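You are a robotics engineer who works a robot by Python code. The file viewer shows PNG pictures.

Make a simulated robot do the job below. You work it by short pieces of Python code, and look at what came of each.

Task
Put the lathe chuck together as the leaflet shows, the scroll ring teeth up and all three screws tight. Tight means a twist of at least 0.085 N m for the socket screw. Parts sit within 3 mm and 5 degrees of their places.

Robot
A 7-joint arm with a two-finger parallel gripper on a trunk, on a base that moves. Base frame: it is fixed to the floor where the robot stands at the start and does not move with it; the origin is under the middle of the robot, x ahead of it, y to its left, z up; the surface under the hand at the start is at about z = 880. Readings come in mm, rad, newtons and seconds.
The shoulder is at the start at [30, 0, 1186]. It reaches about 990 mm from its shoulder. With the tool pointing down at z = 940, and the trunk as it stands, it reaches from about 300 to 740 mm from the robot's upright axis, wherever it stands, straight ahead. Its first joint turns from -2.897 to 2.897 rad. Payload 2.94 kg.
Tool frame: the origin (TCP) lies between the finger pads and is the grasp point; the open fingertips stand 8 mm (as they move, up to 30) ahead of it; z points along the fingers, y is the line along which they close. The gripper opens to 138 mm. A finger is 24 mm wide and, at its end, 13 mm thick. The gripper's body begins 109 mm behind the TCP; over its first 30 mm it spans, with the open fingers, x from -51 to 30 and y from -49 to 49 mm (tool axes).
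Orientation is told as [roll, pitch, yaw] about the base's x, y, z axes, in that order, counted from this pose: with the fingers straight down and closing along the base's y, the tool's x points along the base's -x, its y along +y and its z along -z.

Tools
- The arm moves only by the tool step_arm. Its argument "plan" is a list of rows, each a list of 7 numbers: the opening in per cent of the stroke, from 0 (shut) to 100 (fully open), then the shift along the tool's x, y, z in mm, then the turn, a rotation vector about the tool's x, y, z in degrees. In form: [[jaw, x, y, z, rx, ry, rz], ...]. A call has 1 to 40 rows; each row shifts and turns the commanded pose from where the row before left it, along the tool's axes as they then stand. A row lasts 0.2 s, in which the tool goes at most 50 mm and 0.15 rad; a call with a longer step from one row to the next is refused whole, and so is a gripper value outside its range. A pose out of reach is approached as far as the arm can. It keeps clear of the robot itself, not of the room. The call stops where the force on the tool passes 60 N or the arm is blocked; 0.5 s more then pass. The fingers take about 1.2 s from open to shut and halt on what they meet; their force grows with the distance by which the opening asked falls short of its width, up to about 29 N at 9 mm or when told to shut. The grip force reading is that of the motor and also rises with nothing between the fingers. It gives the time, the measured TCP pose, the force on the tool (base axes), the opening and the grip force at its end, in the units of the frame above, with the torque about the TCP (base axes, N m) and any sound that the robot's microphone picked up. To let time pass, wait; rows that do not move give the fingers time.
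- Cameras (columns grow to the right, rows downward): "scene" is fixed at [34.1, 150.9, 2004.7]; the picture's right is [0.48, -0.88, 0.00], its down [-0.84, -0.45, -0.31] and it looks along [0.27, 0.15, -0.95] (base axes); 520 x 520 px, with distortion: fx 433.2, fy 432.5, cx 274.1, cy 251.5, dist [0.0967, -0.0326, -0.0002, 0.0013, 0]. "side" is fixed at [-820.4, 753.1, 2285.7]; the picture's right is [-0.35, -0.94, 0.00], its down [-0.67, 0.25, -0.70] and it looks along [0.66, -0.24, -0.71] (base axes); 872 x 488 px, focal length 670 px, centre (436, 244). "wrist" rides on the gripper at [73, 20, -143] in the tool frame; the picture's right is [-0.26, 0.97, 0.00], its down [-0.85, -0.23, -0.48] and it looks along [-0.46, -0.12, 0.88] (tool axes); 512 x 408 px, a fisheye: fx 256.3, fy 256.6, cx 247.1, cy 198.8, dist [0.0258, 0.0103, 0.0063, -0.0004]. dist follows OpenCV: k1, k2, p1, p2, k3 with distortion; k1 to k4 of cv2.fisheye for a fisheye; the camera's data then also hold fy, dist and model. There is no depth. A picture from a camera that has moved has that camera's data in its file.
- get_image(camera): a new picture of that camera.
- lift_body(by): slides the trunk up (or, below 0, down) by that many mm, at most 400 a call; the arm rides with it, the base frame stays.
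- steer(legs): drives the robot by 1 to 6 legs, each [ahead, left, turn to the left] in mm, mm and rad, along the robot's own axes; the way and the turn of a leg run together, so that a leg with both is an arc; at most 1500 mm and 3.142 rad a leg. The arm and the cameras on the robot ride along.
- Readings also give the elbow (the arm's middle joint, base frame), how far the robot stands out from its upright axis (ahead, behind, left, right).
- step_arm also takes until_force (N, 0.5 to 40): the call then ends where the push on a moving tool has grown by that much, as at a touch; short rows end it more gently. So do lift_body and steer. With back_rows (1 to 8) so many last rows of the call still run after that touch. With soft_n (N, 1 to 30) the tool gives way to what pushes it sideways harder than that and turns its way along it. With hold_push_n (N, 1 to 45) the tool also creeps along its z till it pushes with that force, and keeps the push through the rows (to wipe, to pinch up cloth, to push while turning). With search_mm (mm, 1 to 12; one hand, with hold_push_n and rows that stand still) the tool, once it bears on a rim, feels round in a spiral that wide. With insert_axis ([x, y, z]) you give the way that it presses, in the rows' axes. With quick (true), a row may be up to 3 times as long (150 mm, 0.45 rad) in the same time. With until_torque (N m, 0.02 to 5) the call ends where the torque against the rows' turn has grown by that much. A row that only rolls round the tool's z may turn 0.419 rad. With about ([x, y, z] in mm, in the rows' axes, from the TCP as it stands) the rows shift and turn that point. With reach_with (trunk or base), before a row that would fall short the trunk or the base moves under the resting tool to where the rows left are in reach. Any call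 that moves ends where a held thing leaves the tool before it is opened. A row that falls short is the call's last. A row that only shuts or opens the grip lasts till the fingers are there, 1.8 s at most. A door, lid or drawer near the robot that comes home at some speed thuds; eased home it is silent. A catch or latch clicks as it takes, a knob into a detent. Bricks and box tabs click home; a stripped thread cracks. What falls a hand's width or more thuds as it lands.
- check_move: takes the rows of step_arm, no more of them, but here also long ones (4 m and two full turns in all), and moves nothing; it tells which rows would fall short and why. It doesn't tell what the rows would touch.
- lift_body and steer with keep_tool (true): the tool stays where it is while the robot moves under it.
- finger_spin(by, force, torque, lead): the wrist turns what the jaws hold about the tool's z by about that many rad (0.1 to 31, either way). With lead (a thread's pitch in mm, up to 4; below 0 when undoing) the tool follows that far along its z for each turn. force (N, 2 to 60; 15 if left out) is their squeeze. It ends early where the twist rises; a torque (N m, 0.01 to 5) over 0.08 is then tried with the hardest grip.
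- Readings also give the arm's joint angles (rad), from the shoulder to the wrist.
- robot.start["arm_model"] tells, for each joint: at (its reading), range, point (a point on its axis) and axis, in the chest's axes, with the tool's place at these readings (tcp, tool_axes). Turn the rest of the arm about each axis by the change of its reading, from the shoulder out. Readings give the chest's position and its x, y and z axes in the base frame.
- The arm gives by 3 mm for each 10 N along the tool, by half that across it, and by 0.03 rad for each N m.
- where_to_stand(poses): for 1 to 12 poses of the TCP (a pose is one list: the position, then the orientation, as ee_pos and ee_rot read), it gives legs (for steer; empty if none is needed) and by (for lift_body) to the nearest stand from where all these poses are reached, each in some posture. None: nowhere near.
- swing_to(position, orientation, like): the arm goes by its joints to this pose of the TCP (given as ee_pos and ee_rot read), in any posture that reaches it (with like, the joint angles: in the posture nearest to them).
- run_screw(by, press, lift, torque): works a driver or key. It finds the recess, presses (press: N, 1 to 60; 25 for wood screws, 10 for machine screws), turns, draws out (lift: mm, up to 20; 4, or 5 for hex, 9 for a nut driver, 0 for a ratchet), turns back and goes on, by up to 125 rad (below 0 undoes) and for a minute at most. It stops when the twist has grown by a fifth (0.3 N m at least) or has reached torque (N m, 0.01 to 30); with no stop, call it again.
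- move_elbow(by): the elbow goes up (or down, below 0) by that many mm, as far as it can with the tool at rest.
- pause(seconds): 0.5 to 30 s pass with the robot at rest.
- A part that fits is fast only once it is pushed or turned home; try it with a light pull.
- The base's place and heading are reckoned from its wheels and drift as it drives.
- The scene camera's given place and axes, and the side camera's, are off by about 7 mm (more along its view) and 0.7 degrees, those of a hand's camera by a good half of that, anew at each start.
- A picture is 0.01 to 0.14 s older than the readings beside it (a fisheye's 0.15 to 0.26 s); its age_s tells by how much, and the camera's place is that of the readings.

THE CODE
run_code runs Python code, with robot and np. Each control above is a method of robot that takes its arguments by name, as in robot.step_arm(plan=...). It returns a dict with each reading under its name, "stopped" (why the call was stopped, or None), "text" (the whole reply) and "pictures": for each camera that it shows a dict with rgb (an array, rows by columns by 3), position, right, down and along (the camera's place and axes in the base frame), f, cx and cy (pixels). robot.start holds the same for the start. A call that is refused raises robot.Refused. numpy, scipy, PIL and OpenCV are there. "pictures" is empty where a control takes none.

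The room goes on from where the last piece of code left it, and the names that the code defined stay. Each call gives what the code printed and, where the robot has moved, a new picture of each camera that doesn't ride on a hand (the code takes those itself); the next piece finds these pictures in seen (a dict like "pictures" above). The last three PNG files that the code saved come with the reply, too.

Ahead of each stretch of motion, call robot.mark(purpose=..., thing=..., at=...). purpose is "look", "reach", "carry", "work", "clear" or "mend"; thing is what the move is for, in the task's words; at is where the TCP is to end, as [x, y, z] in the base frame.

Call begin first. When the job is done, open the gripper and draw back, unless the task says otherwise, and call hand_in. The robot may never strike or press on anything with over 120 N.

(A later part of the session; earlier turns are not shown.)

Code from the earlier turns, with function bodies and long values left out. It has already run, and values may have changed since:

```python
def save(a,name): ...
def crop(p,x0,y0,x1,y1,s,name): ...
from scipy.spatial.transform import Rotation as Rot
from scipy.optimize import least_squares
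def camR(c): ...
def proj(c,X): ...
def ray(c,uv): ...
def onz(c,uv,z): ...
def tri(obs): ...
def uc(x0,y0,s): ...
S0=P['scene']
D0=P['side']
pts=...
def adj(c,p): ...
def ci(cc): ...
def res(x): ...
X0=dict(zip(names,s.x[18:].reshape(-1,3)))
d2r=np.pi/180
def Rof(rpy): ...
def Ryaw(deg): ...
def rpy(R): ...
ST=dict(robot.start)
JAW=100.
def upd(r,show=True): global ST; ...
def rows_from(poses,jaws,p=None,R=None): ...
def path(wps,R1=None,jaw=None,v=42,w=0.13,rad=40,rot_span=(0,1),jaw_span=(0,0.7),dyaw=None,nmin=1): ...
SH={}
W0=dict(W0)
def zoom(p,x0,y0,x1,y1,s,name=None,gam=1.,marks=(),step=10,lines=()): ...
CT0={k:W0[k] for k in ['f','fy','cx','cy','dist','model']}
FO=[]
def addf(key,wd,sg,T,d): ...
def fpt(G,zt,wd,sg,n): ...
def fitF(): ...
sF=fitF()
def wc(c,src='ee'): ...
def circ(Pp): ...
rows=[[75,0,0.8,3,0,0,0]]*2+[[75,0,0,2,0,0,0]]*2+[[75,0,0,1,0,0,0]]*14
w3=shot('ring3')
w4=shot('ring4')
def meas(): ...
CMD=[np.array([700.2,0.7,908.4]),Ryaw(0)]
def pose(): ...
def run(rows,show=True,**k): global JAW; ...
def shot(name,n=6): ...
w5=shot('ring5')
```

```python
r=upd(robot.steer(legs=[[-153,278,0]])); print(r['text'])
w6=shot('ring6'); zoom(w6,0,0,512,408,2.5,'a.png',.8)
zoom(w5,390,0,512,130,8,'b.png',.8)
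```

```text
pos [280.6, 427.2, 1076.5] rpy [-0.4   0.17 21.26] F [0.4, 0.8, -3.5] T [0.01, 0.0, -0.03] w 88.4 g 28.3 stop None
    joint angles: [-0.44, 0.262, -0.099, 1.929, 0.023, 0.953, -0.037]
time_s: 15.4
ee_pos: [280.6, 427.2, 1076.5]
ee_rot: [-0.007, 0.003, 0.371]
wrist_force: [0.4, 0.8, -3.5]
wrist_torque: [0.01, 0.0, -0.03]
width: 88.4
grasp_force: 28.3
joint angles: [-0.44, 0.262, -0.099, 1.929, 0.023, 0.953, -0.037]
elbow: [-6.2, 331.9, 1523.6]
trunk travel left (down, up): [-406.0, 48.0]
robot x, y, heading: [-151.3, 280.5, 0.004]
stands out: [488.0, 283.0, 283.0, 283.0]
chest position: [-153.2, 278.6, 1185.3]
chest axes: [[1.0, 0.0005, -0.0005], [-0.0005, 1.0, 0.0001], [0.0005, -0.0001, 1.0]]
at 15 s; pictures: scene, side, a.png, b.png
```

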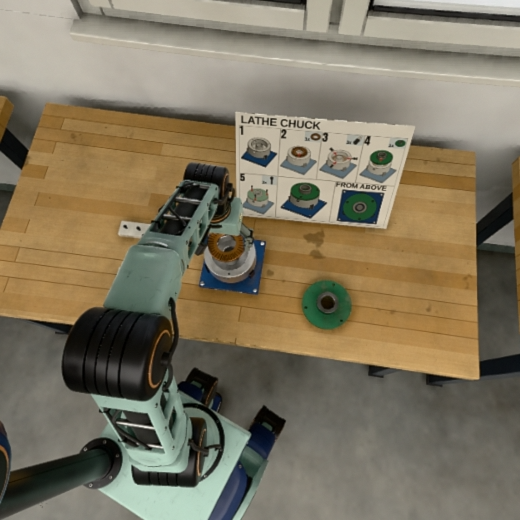

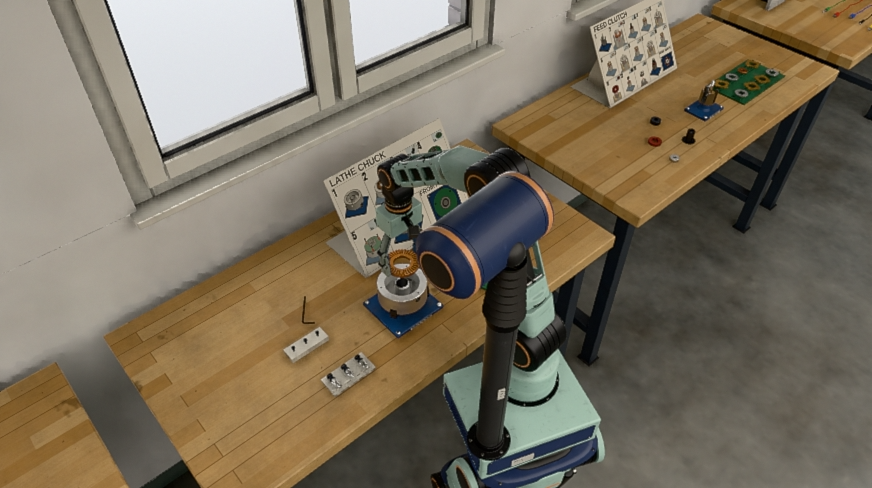

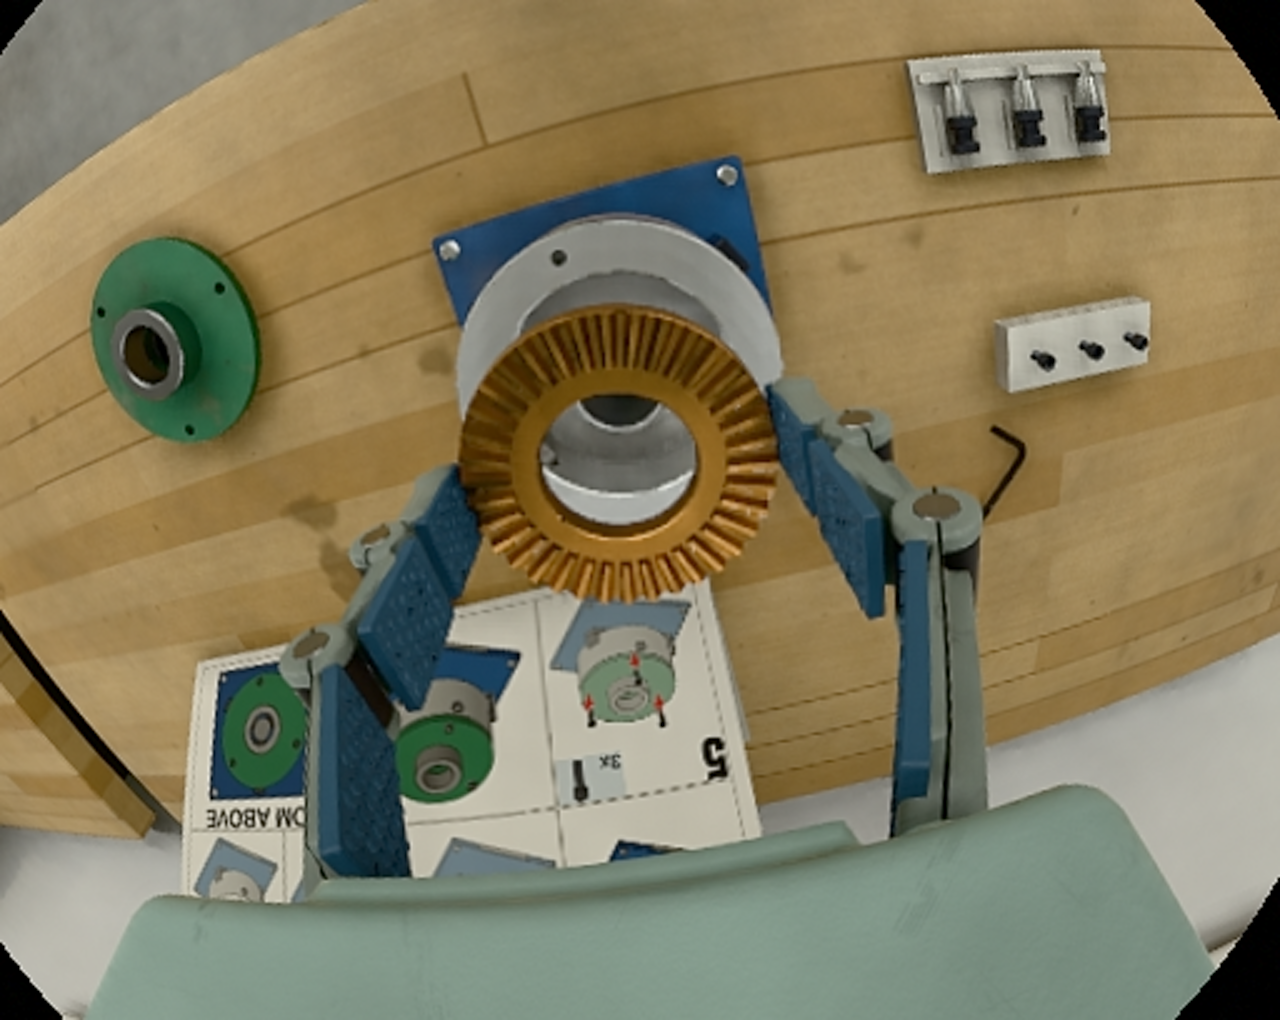

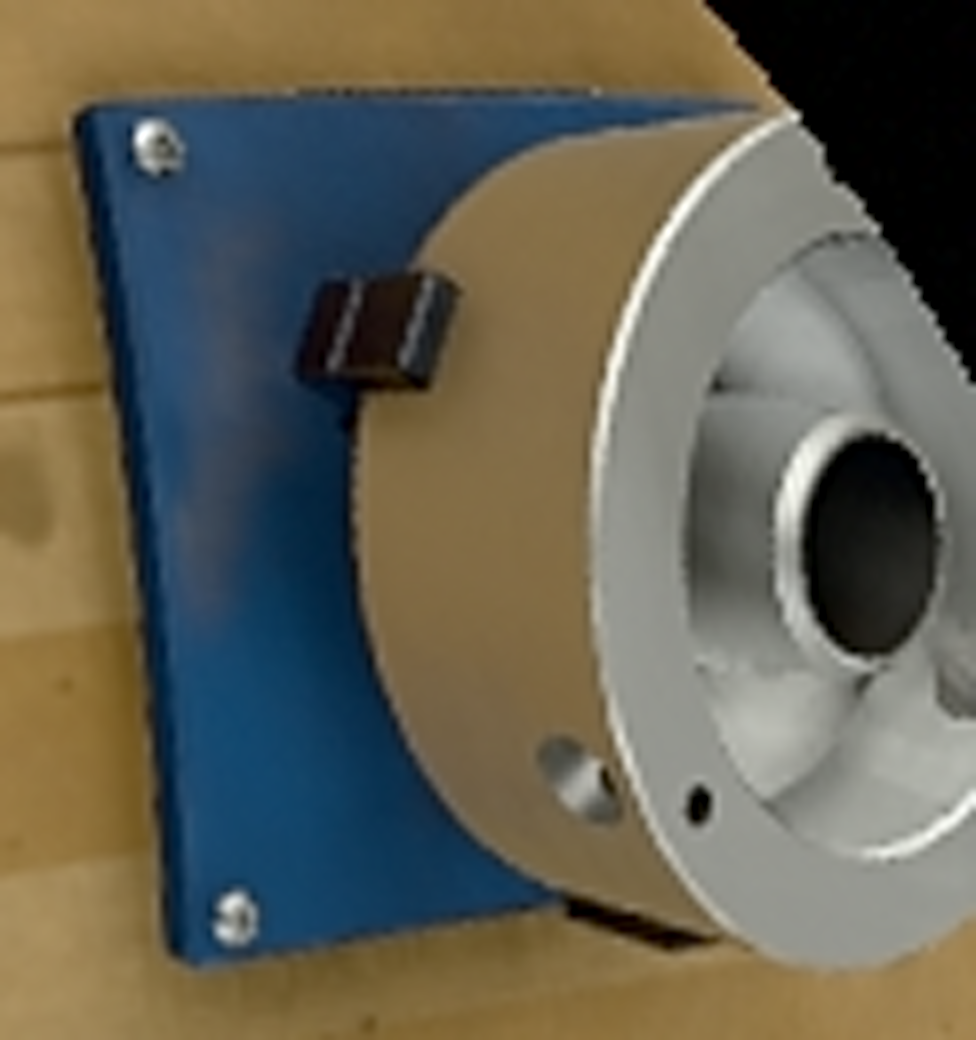

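```python
CMD[0]=CMD[0]+np.array([-152.4,278.8,-0.7])
zoom(w6,355,10,470,85,11,'a.png',.6); zoom(w6,165,55,325,250,6,'b.png',.8)
save(np.hstack([zoom(w6,385,110,470,215,8,gam=.7),zoom(w6,28,85,113,190,8,gam=.7)]),'c.png')
```

```text
at 15 s; pictures: a.png, b.png, c.png
```

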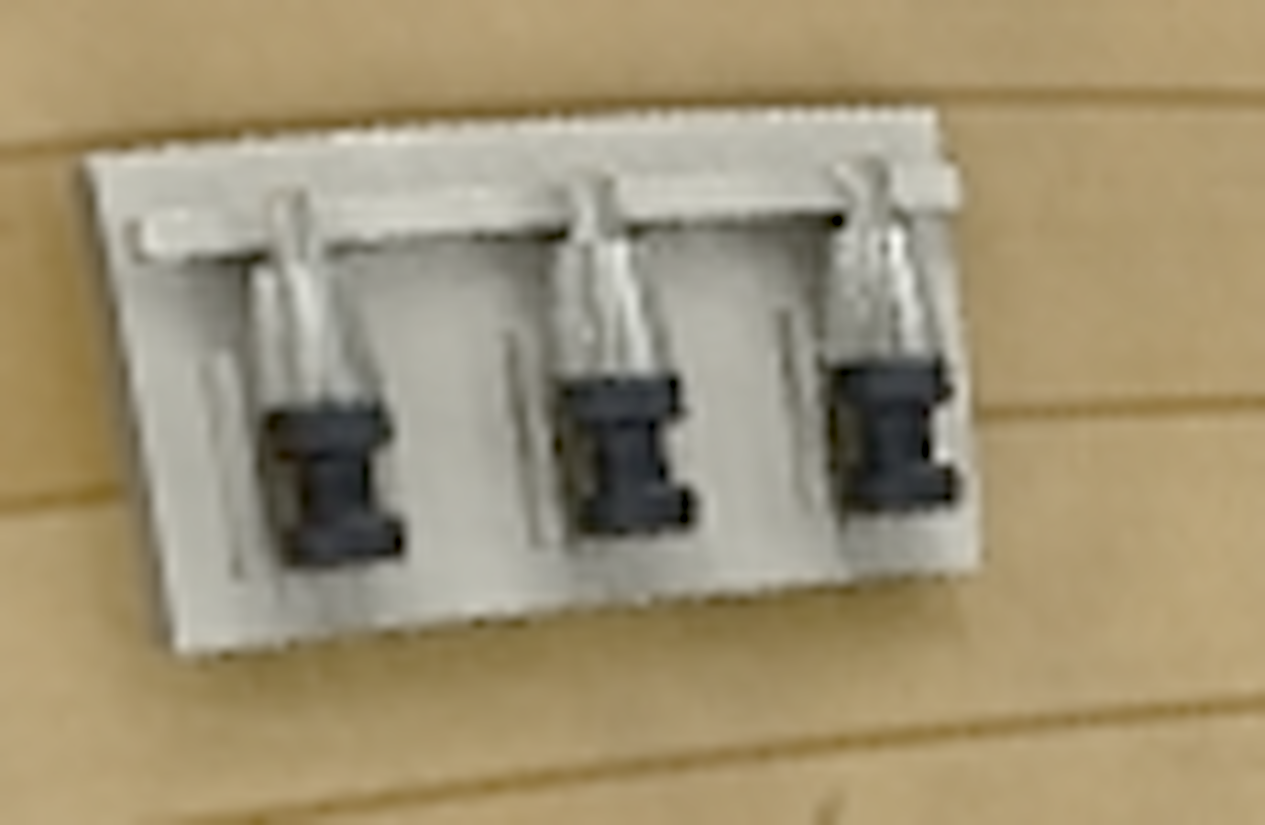

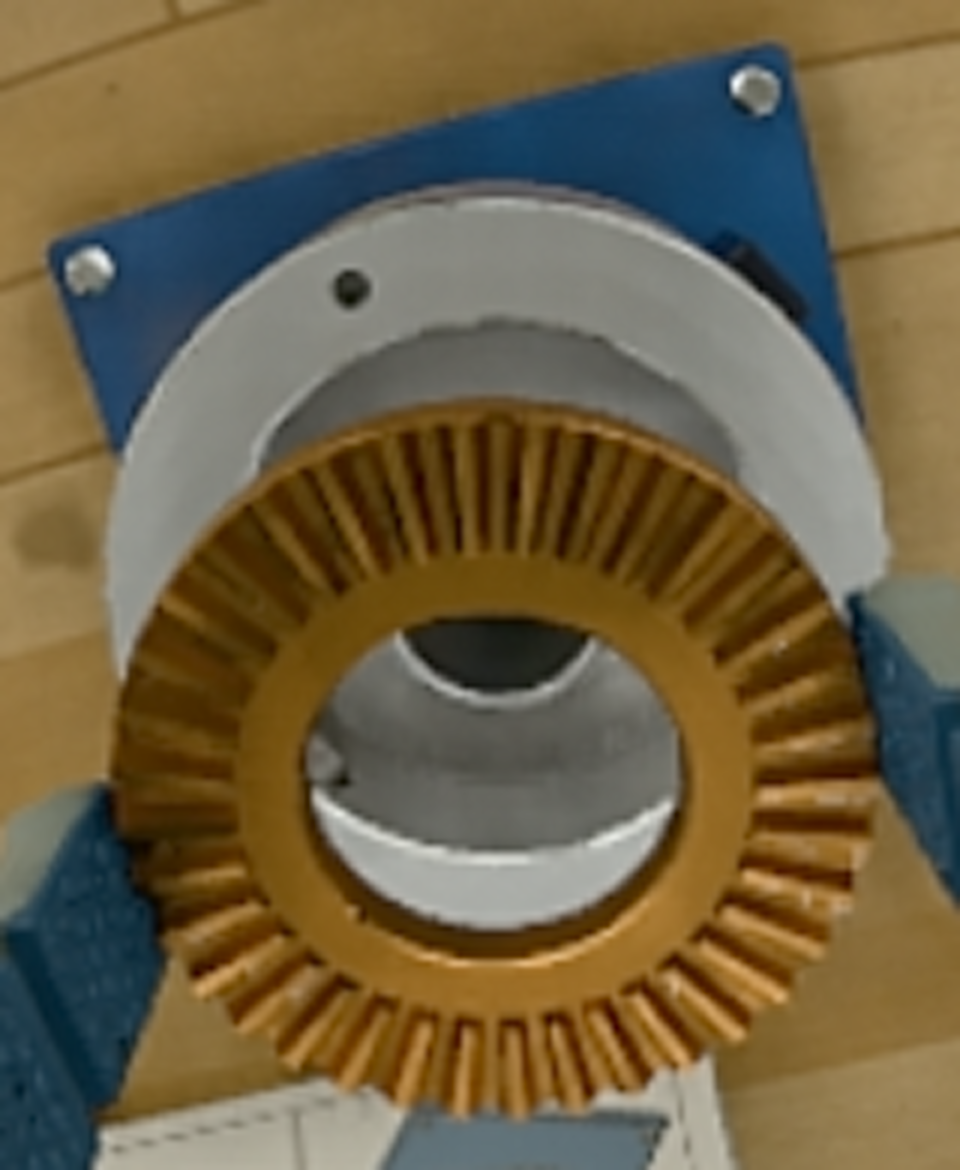

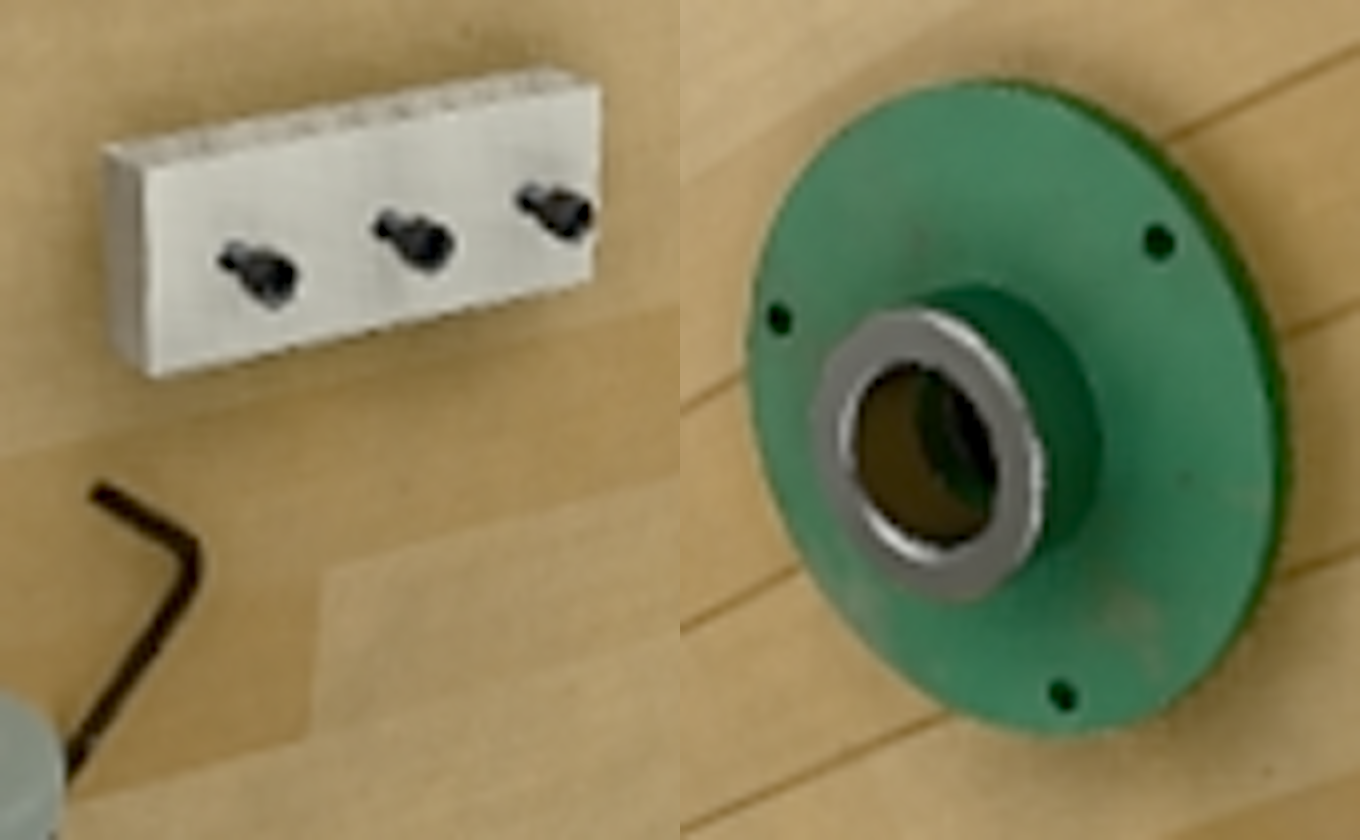

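```python
from scipy.ndimage import map_coordinates
from scipy.sparse import lil_matrix
def blob(c,uv,r=4,ch=None):
    im=c['rgb'].astype(float); im=im.mean(2) if ch is None else im[...,ch]; uv=np.array(uv,float)
    for it in range(4):
        gx,gy=np.meshgrid(np.arange(-r-1,r+1.01,.25),np.arange(-r-1,r+1.01,.25)); d=np.hypot(gx,gy)
        v=map_coordinates(im,[gy+uv[1],gx+uv[0]],order=1); bg=np.median(v[(d>r)&(d<r+1)]); mn=v[d<r].min()
        wt=np.clip((bg-v)/(bg-mn)-.25,0,.4)*(d<r); uv=uv+np.array([(wt*gx).sum(),(wt*gy).sum()])/wt.sum()
    return uv
PAR={}; PRI={}
def par(n,v,sd=None,mean=None):
    PAR[n]=np.atleast_1d(np.array(v,float))
    if sd is not None: PRI[n]=(np.array(v if mean is None else mean,float),np.array(sd,float))
VIEW={}; OBS=[]; COB=[]
par('he',np.zeros(6),[2.5,2.5,3.5,.005,.005,.005]); par('drift',np.zeros(4),[6,6,.4,.01])
def addview(n,c,old=False,fixed=False):
    VIEW[n]=(c,old,fixed); par('v_'+n,np.zeros(6),[4,4,7,.009,.009,.009] if fixed else [.45,.45,.45,.0015,.0015,.0015])
def tcp_est(c):
    Rc=camR(c)@camR(CT0).T; pc=c['position']-Rc@CT0['position']
    return (c['tcp']+pc)/2,Rot.from_matrix([Rc,c['R']]).mean().as_matrix()
def vtcp(n,Pm=PAR):
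    c=VIEW[n][0]
    if 'est' not in c: c['est']=tcp_est(c)
    p,R=c['est']; v=Pm['v_'+n]; return p+v[:3],Rot.from_rotvec(v[3:]).as_matrix()@R
def camat(p,R,Pm=PAR,c=None):
    T=adj(CT0,Pm['he']); d=dict(CT0 if c is None else c); d['position']=p+R@T['position']; d['right'],d['down'],d['along']=(R@camR(T)).T; return d
def vcam(n,Pm=PAR):
    c,old,fixed=VIEW[n]
    d=adj(c,Pm['v_'+n]) if fixed else camat(*vtcp(n,Pm),Pm,c)
    if old:
        k=Pm['drift']; Z=Rot.from_rotvec([0,0,k[3]]).as_matrix(); o=np.array([-150,280,0.])
        d['position']=Z@(d['position']-o)+o+k[:3]; d['right'],d['down'],d['along']=(Z@camR(d)).T
    return d
def ang(a_): return np.array([np.cos(a_*d2r),np.sin(a_*d2r),0])
par('body',[284.4,427.3,979,209]); par('rh',[56]); par('cov',[305,154,888,22]); par('Ro',[64]); par('Ri',[46]); par('Rhub',[26]); par('zhub',[24])
def point(n,Pm=PAR):
    if n in('hN','hL','hR'): B=Pm['body']; return B[:3]+Pm['rh']*ang(B[3]+dict(hN=0,hL=-120,hR=120)[n])
    if n in('c0','c1','c2'): B=Pm['cov']; return B[:3]+Pm['rh']*ang(B[3]+120*int(n[1]))
    return Pm['p_'+n]
def circle(n,Pm=PAR):
    if n=='bo': return Pm['body'][:3],Pm['Ro'][0]
    if n=='bi': return Pm['body'][:3],Pm['Ri'][0]
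    if n=='hub': return Pm['cov'][:3]+[0,0,Pm['zhub'][0]],Pm['Rhub'][0]
def pdeps(n): return ['body','rh'] if n in('hN','hL','hR') else ['cov','rh'] if n in('c0','c1','c2') else ['p_'+n]
def ob(v,n,uv,sd=.35,z=885):
    if pdeps(n)[0] not in PAR: par('p_'+n,onz(vcam(v),uv,z),[200,200,200])
    OBS.append((v,n,np.array(uv,float),sd))
def cob(v,n,uvs,sd=.4):
    c=VIEW[v][0]; COB.append((v,n,np.array([camR(c).T@ray(c,q) for q in uvs]),sd))
def BA(show=True):
    keys=list(PAR); off=np.cumsum([0]+[len(PAR[k]) for k in keys]); sl={k:slice(off[i],off[i+1]) for i,k in enumerate(keys)}
    blocks=[]
    for v in VIEW:
        O=[o for o in OBS if o[0]==v]; C_=[o for o in COB if o[0]==v]
        if not O and not C_: continue
        def f(Pm,v=v,O=O,C_=C_):
            c=vcam(v,Pm); r=[]
            if O: r.append(((proj(c,[point(o[1],Pm) for o in O])-[o[2] for o in O])/np.array([o[3] for o in O])[:,None]).ravel())
            for _,n,D,sd in C_:
                m,rad=circle(n,Pm); D=D@camR(c).T; t=(m[2]-c['position'][2])/D[:,2]; X=c['position']+D*t[:,None]
                r.append((np.linalg.norm(X-m,axis=1)-rad)/t*c['f']/sd)
            return np.concatenate(r)
        deps={'he','drift','v_'+v,'body','cov','Ro','Ri','Rhub','zhub'}|{d for o in O for d in pdeps(o[1])}; blocks.append((f,deps))
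    for k in PRI: blocks.append((lambda Pm,k=k:(Pm[k]-PRI[k][0])/PRI[k][1],{k}))
    blocks+=EXTRA
    for it in range(8):
        H=np.eye(off[-1])*1e-6; gv=np.zeros(off[-1]); cost=0; N=0
        for f,deps in blocks:
            r=f(PAR); idx=[]; J=[]
            for k in deps:
                for j in range(len(PAR[k])):
                    q=PAR[k].copy(); q[j]+=1e-5; J.append((f({**PAR,k:q})-r)/1e-5); idx.append(sl[k].start+j)
            J=np.array(J).T; wt=1/(1+(r/2.5)**2); H[np.ix_(idx,idx)]+=J.T@(J*wt[:,None]); gv[idx]+=J.T@(r*wt); cost+=(r*r).sum(); N+=len(r)
        dx=-np.linalg.solve(H,gv)
        for k in keys: PAR[k]=PAR[k]+dx[sl[k]]
        if abs(dx).max()<.02: break
    global SD
    sd=np.sqrt(np.diag(np.linalg.inv(H))); SD={k:sd[sl[k]] for k in keys}
    if show:
        print('chi2',round(cost,1),N,'he',PAR['he']*[1,1,1,57.3,57.3,57.3],SD['he']*[1,1,1,57.3,57.3,57.3],'cam',adj(CT0,PAR['he'])['position'])
        for k in ['drift','body','rh','Ro','Ri','cov','zhub','Rhub']: print(' ',k,PAR[k],SD[k])
        for v,n,uv,s_ in OBS:
            e_=proj(vcam(v),point(n))[0]-uv
            if np.abs(e_).max()>3*s_: print('  outlier',v,n,e_)
addview('S',S0,True,True); addview('D',D0,True,True); addview('start',W0,True); addview('ring5',w5,True); addview('ring6',w6)
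for n,L in pts.items():
    if n in('ring','cover'): continue
    for cc,uv in L: ob('S' if cc is S0 else 'D' if cc is D0 else 'start',n,uv,.25 if n[0]=='h' else .5,X0[n][2])
t=uc(215,50,10); f25=uc(0,0,2.5)
for n,q in dict(c0=(565,691),c1=(640,191),c2=(156,390)).items(): ob('start',n,blob(W0,t(*q),3,1),.2)
for n,q in dict(c0=(669,185),c1=(766,19),c2=(561,20)).items(): ob('ring5',n,blob(w5,f25(*q),4,1),.2)
for n,q in dict(c0=(189,430),c1=(219,288),c2=(101,312)).items(): ob('ring6',n,blob(w6,f25(*q),3,1),.2)
t=uc(390,0,8); ob('ring5','hR',blob(w5,t(699,805)),.2); ob('ring5','bNR',t(159,147),.5); ob('ring5','bFR',t(236,918),.5); ob('ring5','lbl',f25(1141,381),.6)
cob('ring5','bo',[t(*q) for q in [(770,123),(690,195),(635,310),(598,460),(598,640),(640,790),(740,925),(840,969),(930,945)]],.6)
cob('ring5','bi',[t(*q) for q in [(850,232),(760,285),(705,390),(684,550),(705,710),(790,825),(885,857),(960,828)]],.6)
t=uc(165,55,6); ob('ring6','hN',blob(w6,t(351,288),4.5),.2); ob('ring6','bNR',t(89,270),.5); ob('ring6','bNL',t(755,90),.5)
cob('ring6','bo',[t(*q) for q in [(105,580),(125,450),(200,325),(330,228),(490,195),(650,225),(790,318),(865,440),(886,550)]],.6)
cob('ring6','bi',[t(*q) for q in [(265,440),(330,372),(420,328),(500,318),(600,335),(690,392),(735,455),(340,818),(420,851),(500,859),(580,848),(660,812)]],.6)
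t=uc(385,110,8)
for n,q in dict(s1=(273,279),s2=(427,245),s3=(570,213),keyS=(95,488)).items(): ob('ring6',n,t(*q),.6)
t=uc(355,10,11)
for n,q in dict(p1=(335,485),p2=(628,455),p3=(897,437)).items(): ob('ring6',n,t(*q),.5)
t=uc(28-85,85,8); cob('ring6','hub',[t(*q) for q in [(905,308),(830,355),(812,430),(850,535),(950,601),(1025,560),(1046,470),(1000,360)]],.6)
cob('ring5','hub',[f25(*q) for q in [(607,66),(731,66),(669,6),(669,125)]],.6)
t=uc(215,50,10); cob('start','hub',[t(*q) for q in [(310,435),(613,435),(462,282),(462,587)]],.6)
par('G',sF.x[6:18],[1,1,50,50,50,5,5,50,5,5,50,.4],[12,12,-28,-65,-32,13,12,-30,13,12,-68,0]); par('f_s',[8,0,0],[.6,.3,.01]); par('f_r',[19.5,0,0],[5,.3,.01])
def fing(Pm):
    C=adj(CT0,Pm['he']); X=[]
    for key,wd,sg,n,uv in FO:
        zt,dy,tl=Pm['f_'+key]; x=fpt(Pm['G'],zt,wd,sg,n); x[1]+=sg*(dy+tl*(x[2]-zt+17)); X.append(x)
    return ((proj(C,X)-[o[4] for o in FO])/np.array([.25 if o[3][0]=='p' else .7 for o in FO])[:,None]).ravel()
EXTRA=[(lambda Pm:np.array([Pm['p_keyL'][2]-882,Pm['p_keyS'][2]-882])/.7,{'p_keyL','p_keyS'})]
BA()
EXTRA.append((fing,{'he','G','f_s','f_r'})); BA(); print(PAR['G'],PAR['f_s'].round(3).tolist(),PAR['f_r'].round(3).tolist()); print(fing(PAR).reshape(-1,2).T)
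```

```text
chi2 73.9 297 he [-0.16 -1.57  1.8   0.2   0.15  0.13] [1.84 1.77 1.72 0.15 0.14 0.2 ] cam [  73.65   19.57 -139.97]
  drift [ 0.91 -2.66  0.06 -0.  ] [1.3  1.66 0.38 0.  ]
  body [284.02 427.   979.54 209.16] [2.05 1.88 1.37 0.27]
  rh [56.13] [0.21]
  Ro [65.02] [0.29]
  Ri [46.66] [0.24]
  cov [303.48 153.03 890.91   7.97] [2.54 2.24 1.82 0.26]
  zhub [20.39] [0.59]
  Rhub [27.88] [0.25]
chi2 123.2 365 he [-0.22 -1.77  4.5   0.23  0.26  0.1 ] [0.3  0.49 1.05 0.13 0.1  0.04] cam [  72.6    19.23 -137.5 ]
  drift [ 1.07 -2.2  -0.   -0.  ] [0.89 1.56 0.37 0.  ]
  body [284.78 427.46 977.83 209.22] [0.74 0.53 1.12 0.19]
  rh [56.06] [0.19]
  Ro [64.9] [0.28]
  Ri [46.55] [0.23]
  cov [304.56 154.06 888.76   8.07] [0.99 1.04 1.45 0.16]
  zhub [20.37] [0.59]
  Rhub [27.84] [0.25]
[ 11.52  11.27 -32.82 -72.32 -39.47  12.68  12.25 -36.03  12.46  12.35 -75.77   0.48] [7.654, 0.113, -0.02] [19.176, 0.112, -0.024]
[[ 0.67 -0.43  1.72  0.64  0.75  0.52 -0.64 -0.01  0.07  0.64  0.87 -1.05  1.11 -0.54  0.46  0.39  0.25  0.18  0.03 -0.65  0.26 -0.27 -0.11 -0.9  -0.37  0.09
  -0.36  0.75 -1.16  0.08  0.1  -0.   -0.47 -0.52]
 [-0.33 -1.47 -2.19 -0.54 -0.55  0.68 -0.65 -0.3   0.89 -1.   -0.68  1.12  1.06  0.67  0.22  0.27 -0.04 -0.35  0.09 -0.01  0.09  0.48 -0.95  0.36 -0.06  1.33
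  -0.43 -0.15  0.45  1.48 -0.22 -0.24 -0.61  0.15]]
at 15 s; pictures: none, as the robot has not moved
```

```python
CT=adj(CT0,PAR['he'])
t=uc(165,55,6)
bore=[t(*q) for q in [(500,612),(420,625),(345,680),(303,790),(340,900),(420,955),(500,966),(580,950),(660,885),(691,785),(660,685),(590,631)]]
outb=[t(*q) for q in [(500,397),(380,413),(270,465),(180,565),(620,414),(730,472),(820,570)]]
boreb=[t(*q) for q in [(325,850),(400,912),(495,930),(590,910),(660,850)]]
for z in [18,20,22]: print(z,circ([onz(CT,q,z) for q in bore]))
for z in [25,27,29]: print(z,circ([onz(CT,q,z) for q in outb]),circ([onz(CT,q,z) for q in boreb]))
def cpts(m,r,n=90,a0=0,a1=360): return np.array([np.array(m)+r*ang(x) for x in np.linspace(a0,a1,n)])
def rr_(x):
    r=[]
    for L,z,rad in [(bore,x[2],x[3]),(boreb,26.5,x[3]),(outb,26.5,x[4])]: r+=[np.hypot(*(onz(CT,q,z)[:2]-x[:2]))-rad for q in L]
    return np.array(r+[(x[4]-45)*1])
s=least_squares(rr_,[0,0,20,22,45]); print(s.x,s.fun); RG=s.x
print(vtcp('ring6')[0],rpy(vtcp('ring6')[1])/d2r,CMD[0])
zoom(w6,165,55,325,250,6,'b.png',.8,lines=[proj(CT,cpts([*RG[:2],26.5],RG[4])),proj(CT,cpts([*RG[:2],RG[2]],RG[3])),proj(CT,cpts([*RG[:2],RG[2]-4],RG[4])),proj(vcam('ring6'),cpts(*circle('bi')))])
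t=uc(390,0,8); C=vcam('ring5')
print('boss bore',[circ([onz(C,t(*q),z) for q in [(803,545),(940,545),(875,433),(868,657),(825,470),(920,620)]]) for z in(970,973,976)], 'boss outer',onz(C,t(776,545),970),onz(C,t(850,415),970))
```

```text
18 [ 0.19  0.4  22.11  0.22]
20 [-0.74  0.16 22.4   0.22]
22 [-1.67 -0.08 22.68  0.22]
25 [ 1.03  0.72 43.19  0.13] [ 2.38  0.52 23.52  0.13]
27 [ 0.15  0.49 43.72  0.14] [ 1.52  0.29 23.81  0.14]
29 [-0.73  0.26 44.25  0.14] [ 0.65  0.06 24.09  0.14]
[-0.27  0.19 19.05 22.26 44.27] [-0.05  0.06 -0.3  -0.39  0.22  0.24 -0.12  0.03 -0.15 -0.18  0.4   0.2   0.82  0.07 -0.73 -0.26  0.12 -0.16 -0.04  0.06 -0.56  0.1  -0.06 -0.08 -0.73]
[ 280.62  427.09 1077.43] [-0.34  0.11 21.15] [ 281.6  425.8 1079.3]
boss bore [array([283.17, 432.74,  16.9 ,   0.2 ]), array([284.12, 429.13,  16.7 ,   0.19]), array([285.08, 425.53,  16.49,   0.19])] boss outer [290.39 410.47 970.  ] [266.45 420.82 970.  ]
at 15 s; pictures: b.png
```

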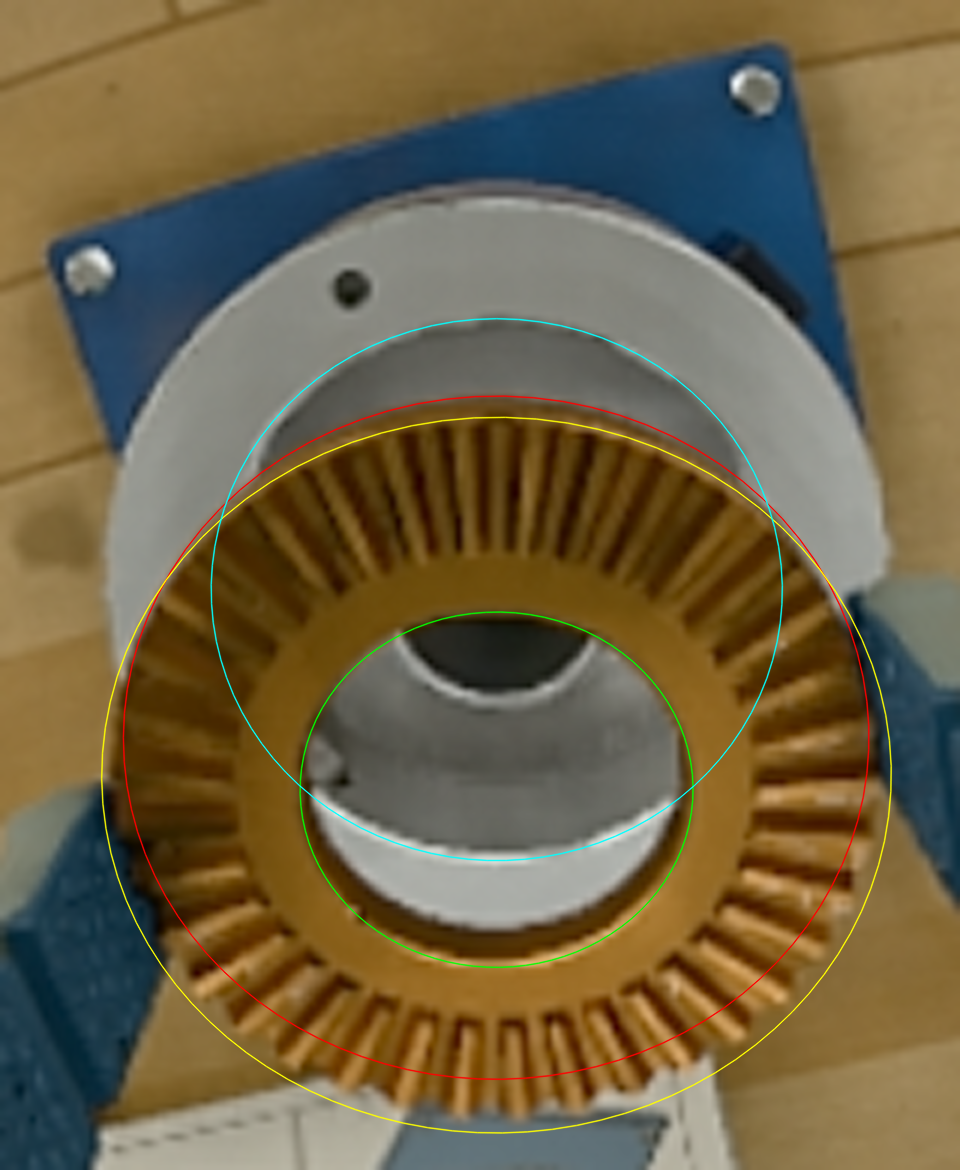

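```python
def goto(wps,R1=None,jaw=None,view=None,**k):
    off=CMD[0]-vtcp(view)[0] if view else np.zeros(3)
    kk={x:k.pop(x) for x in ['until_force','until_torque','show'] if x in k}
    return run(path([np.array(x,float)+off for x in wps],R1,jaw,**k),**kk)
goto([[284.6,427.3,1040],[284.6,427.3,1010]],view='ring6',v=20)
w7=shot('ring7'); addview('ring7',w7); C=vcam('ring7'); print(vtcp('ring7')[0])
zoom(w7,145,75,350,270,6,'b.png',.8,lines=[proj(C,cpts(*circle('bi'))),proj(C,cpts(*circle('bo')))],marks=[proj(C,[point(n) for n in('hN','hL','hR')])])
```

```text
pos [285.7, 425.5, 1009.4] rpy [-0.4   0.17 21.26] F [0.0, -0.1, -4.2] T [0.01, 0.02, 0.01] w 88.4 g 28.2 stop None
    joint angles: [-0.424, 0.38, -0.089, 1.984, 0.037, 0.78, -0.054]
    joints allow a turn about the tool's z of: [4.014, -3.84]
    cmd [ 285.58  426.01 1011.87] [ 0.  0. 21.]
[ 285.44  425.1  1009.96]
at 17 s; pictures: scene, side, b.png
```

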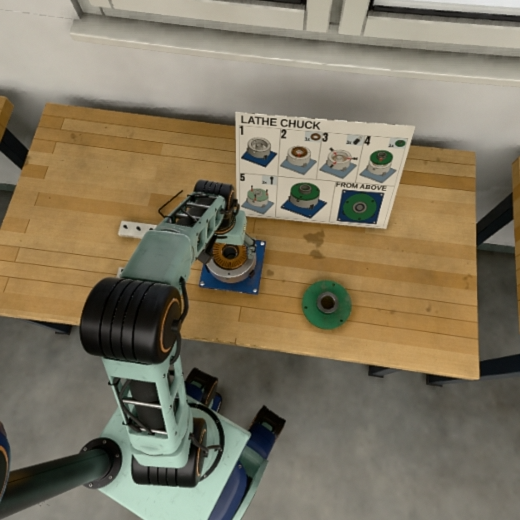

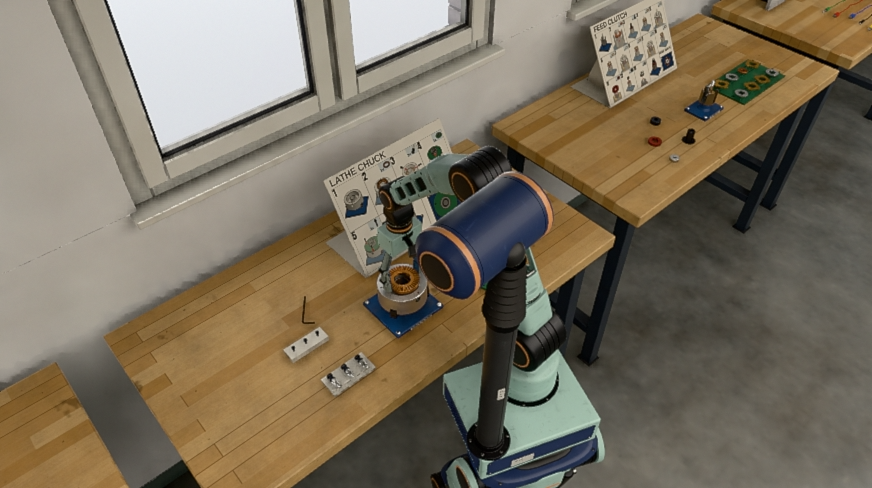

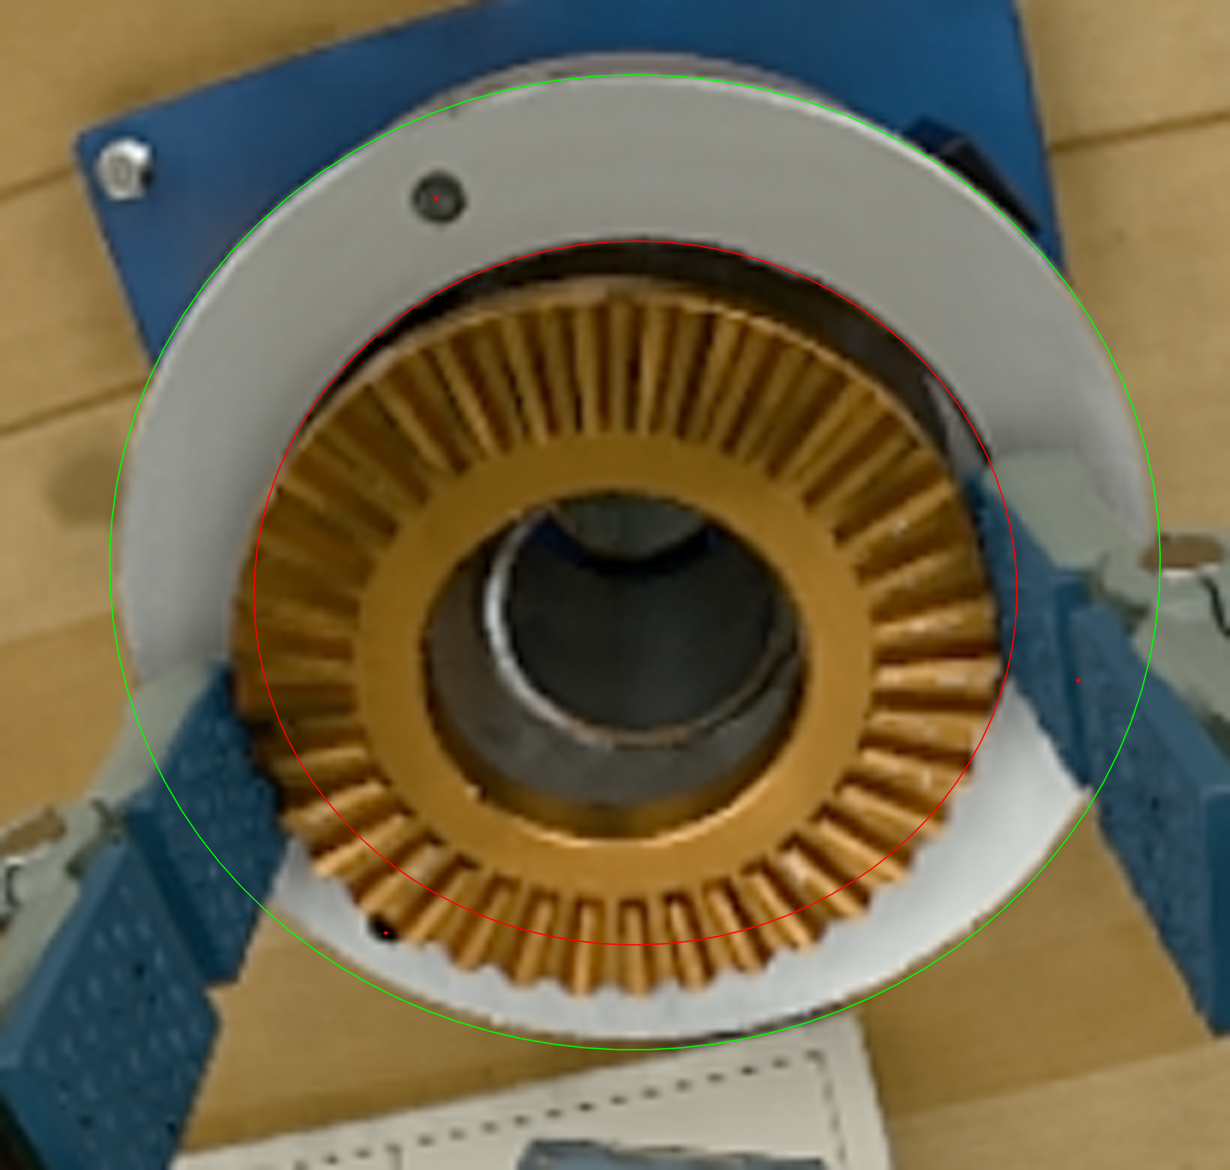

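```python
def rel(steps,jaw=None):
    R=CMD[1]; return [[JAW if jaw is None else jaw,*map(float,R.T@np.array(d,float)),0,0,0] for d in steps]
run(rel([[-.45,.95,-1]]*2+[[0,0,-1]]*13),until_force=3)
w8=shot('ring8'); addview('ring8',w8); C=vcam('ring8'); print(vtcp('ring8')[0])
zoom(w8,135,75,350,280,6,'b.png',.8,lines=[proj(C,cpts(*circle('bi'))),proj(C,cpts(*circle('bo')))],marks=[proj(C,[point(n) for n in('hN','hL','hR')])])
```

```text
pos [283.9, 428.2, 1004.6] rpy [-0.06  0.06 21.2 ] F [0.3, -0.8, -2.7] T [0.06, 0.07, 0.04] w 88.4 g 28.0 stop stopped in row 7: the force on the tool changed by as much as was asked; the commanded pose now lies on the row's line, as far along as the tool got
    joint angles: [-0.422, 0.387, -0.084, 1.99, 0.044, 0.768, -0.058]
    joints allow a turn about the tool's z of: [3.84, -3.84]
    stopped in row 7: the force on the tool changed by as much as was asked; the commanded pose now lies on the row's line, as far along as the tool got
    cmd [ 283.9  428.2 1004.6] [ 0.  0. 21.]
[ 284.19  428.36 1005.56]
at 19 s; pictures: scene, side, b.png
```

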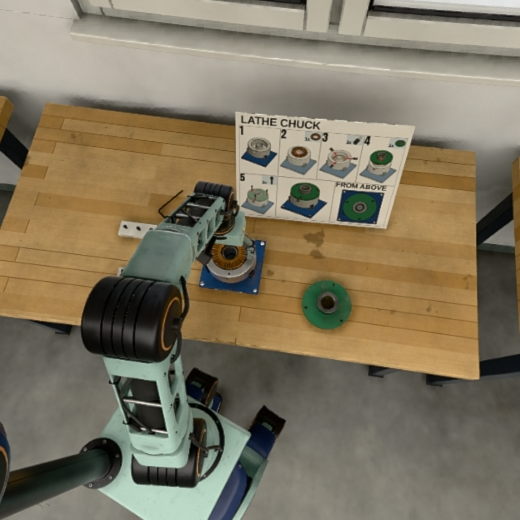

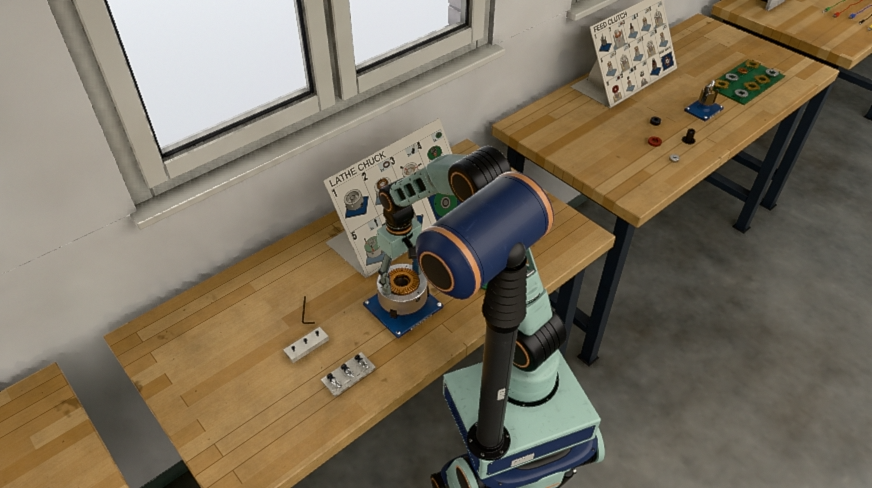

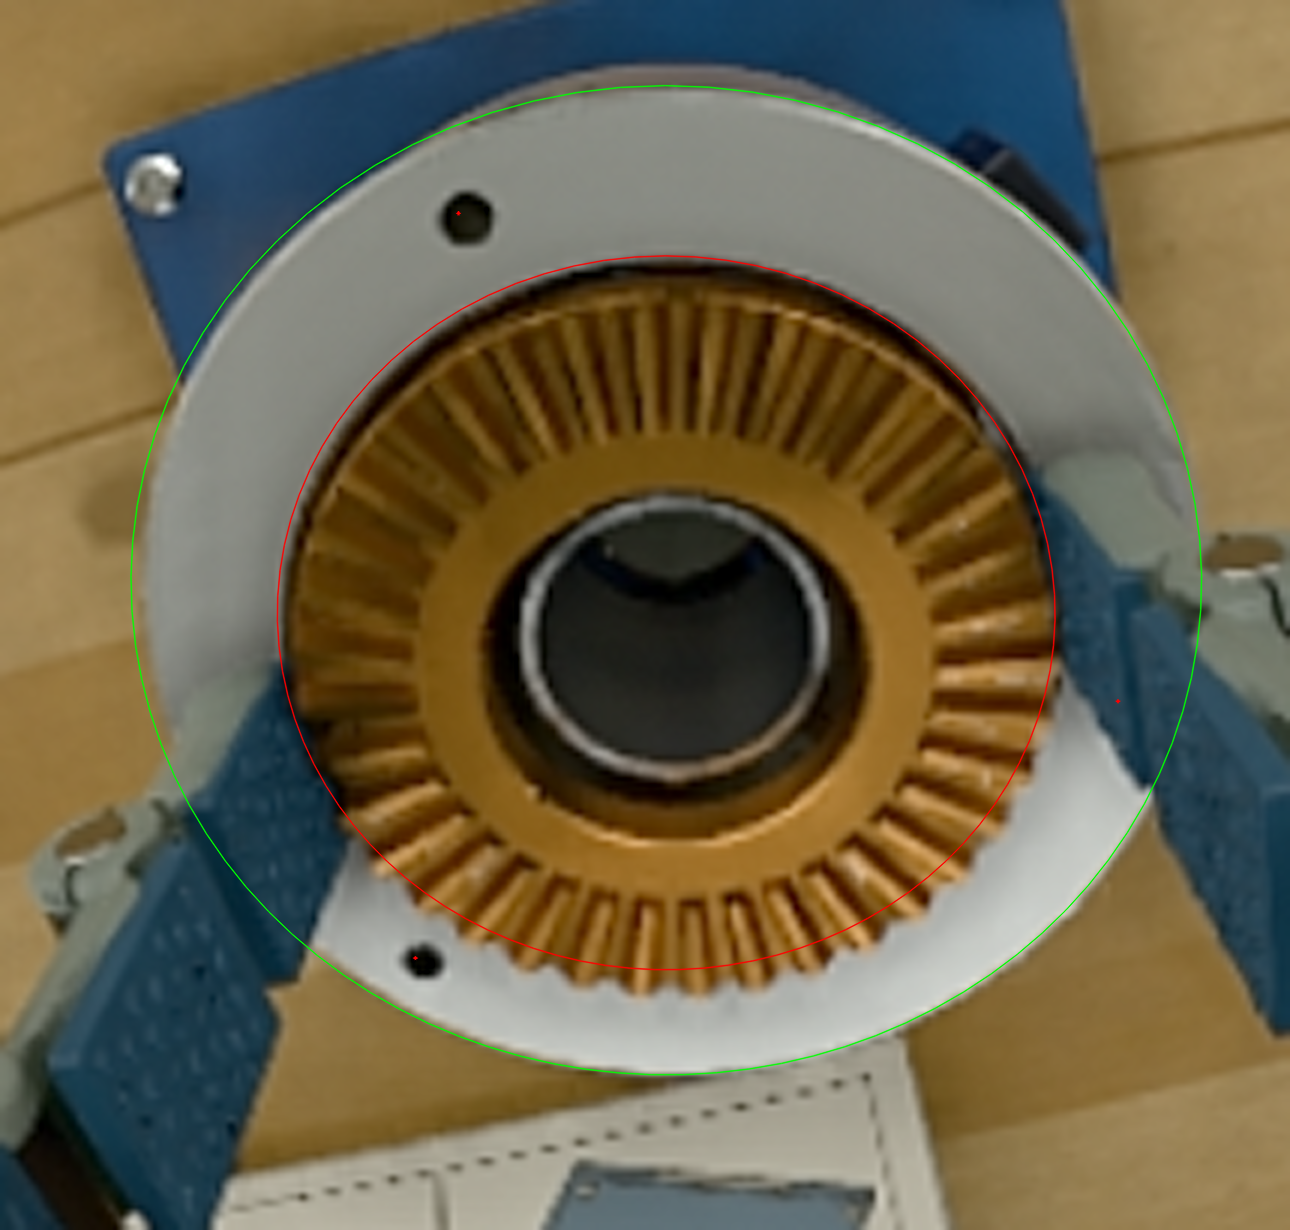

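```python
def edges(c,UV,N,rng=3,sign=0,ch=None,minG=4):
    im=c['rgb'].astype(float); im=im.mean(2) if ch is None else (im@np.array(ch,float)); out=[]; s=np.arange(-rng,rng+.01,.1)
    for uv,n in zip(UV,N):
        tt=np.array([-n[1],n[0]]); v=np.mean([map_coordinates(im,[uv[1]+n[1]*s+tt[1]*k,uv[0]+n[0]*s+tt[0]*k],order=1,mode='nearest') for k in(-1.5,-.5,.5,1.5)],0)
        from scipy.ndimage import gaussian_filter1d as gf
        gr=gf(v,5,order=1,mode='nearest')*10; gr=np.abs(gr) if sign==0 else gr*sign; i=gr.argmax()
        if 3<i<len(s)-4 and gr[i]>minG: out.append(uv+n*s[i])
    return out
def cedges(c,C,m,r,angs,**k):
    A=proj(C,[m+r*ang(x) for x in angs]); T=proj(C,[m+r*ang(x+1) for x in angs])-A; O=proj(C,[m+(r+1)*ang(x) for x in angs])-A
    N=np.c_[-T[:,1],T[:,0]]; N/=np.linalg.norm(N,axis=1)[:,None]; N*=np.sign((N*O).sum(1))[:,None]
    return edges(c,A,N,**k)
def autoh(v,names,r=6,ch=None,sd=.2):
    for n in names: ob(v,n,blob(VIEW[v][0],proj(vcam(v),point(n))[0],r,ch),sd)
autoh('ring7',['hN']); ob('ring7','bNR',uc(145,75,6)(125,169),.6); autoh('ring8',['hN']); autoh('ring8',['hR'],4.5); ob('ring8','bNR',uc(135,75,6)(155,185),.6)
cob('ring7','bi',cedges(w7,vcam('ring7'),*circle('bi'),np.arange(150,236,8),sign=1),.4)
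cob('ring8','bi',cedges(w8,vcam('ring8'),*circle('bi'),np.arange(140,270,8),sign=1),.4)
BA()
for v in ['ring7','ring8']:
    p,R=vtcp(v); print(v,p,'body in tool',R.T@(PAR['body'][:3]-p))
C=vcam('ring8')
zoom(w8,135,75,350,280,6,'b.png',.6,lines=[proj(C,cpts(*circle('bi'))),proj(CT,cpts([*RG[:2],26.5],RG[4]))],marks=[proj(C,[point(n) for n in('hN','hL','hR')])])
```

```text
chi2 136.1 415 he [-0.26 -1.92  4.47  0.18  0.27  0.11] [0.29 0.47 1.02 0.12 0.1  0.04] cam [  72.75   19.23 -137.45]
  drift [ 1.12 -1.92 -0.04 -0.  ] [0.82 1.47 0.37 0.  ]
  body [284.98 427.92 977.72 209.27] [0.59 0.32 1.07 0.12]
  rh [56.03] [0.18]
  Ro [64.94] [0.26]
  Ri [46.76] [0.17]
  cov [304.89 154.51 888.71   8.07] [0.85 0.87 1.43 0.15]
  zhub [20.37] [0.59]
  Rhub [27.83] [0.25]
ring7 [ 285.62  425.24 1010.08] body in tool [-0.44  2.94 32.34]
ring8 [ 283.94  427.79 1005.42] body in tool [-1.05 -0.27 27.7 ]
at 19 s; pictures: b.png
```

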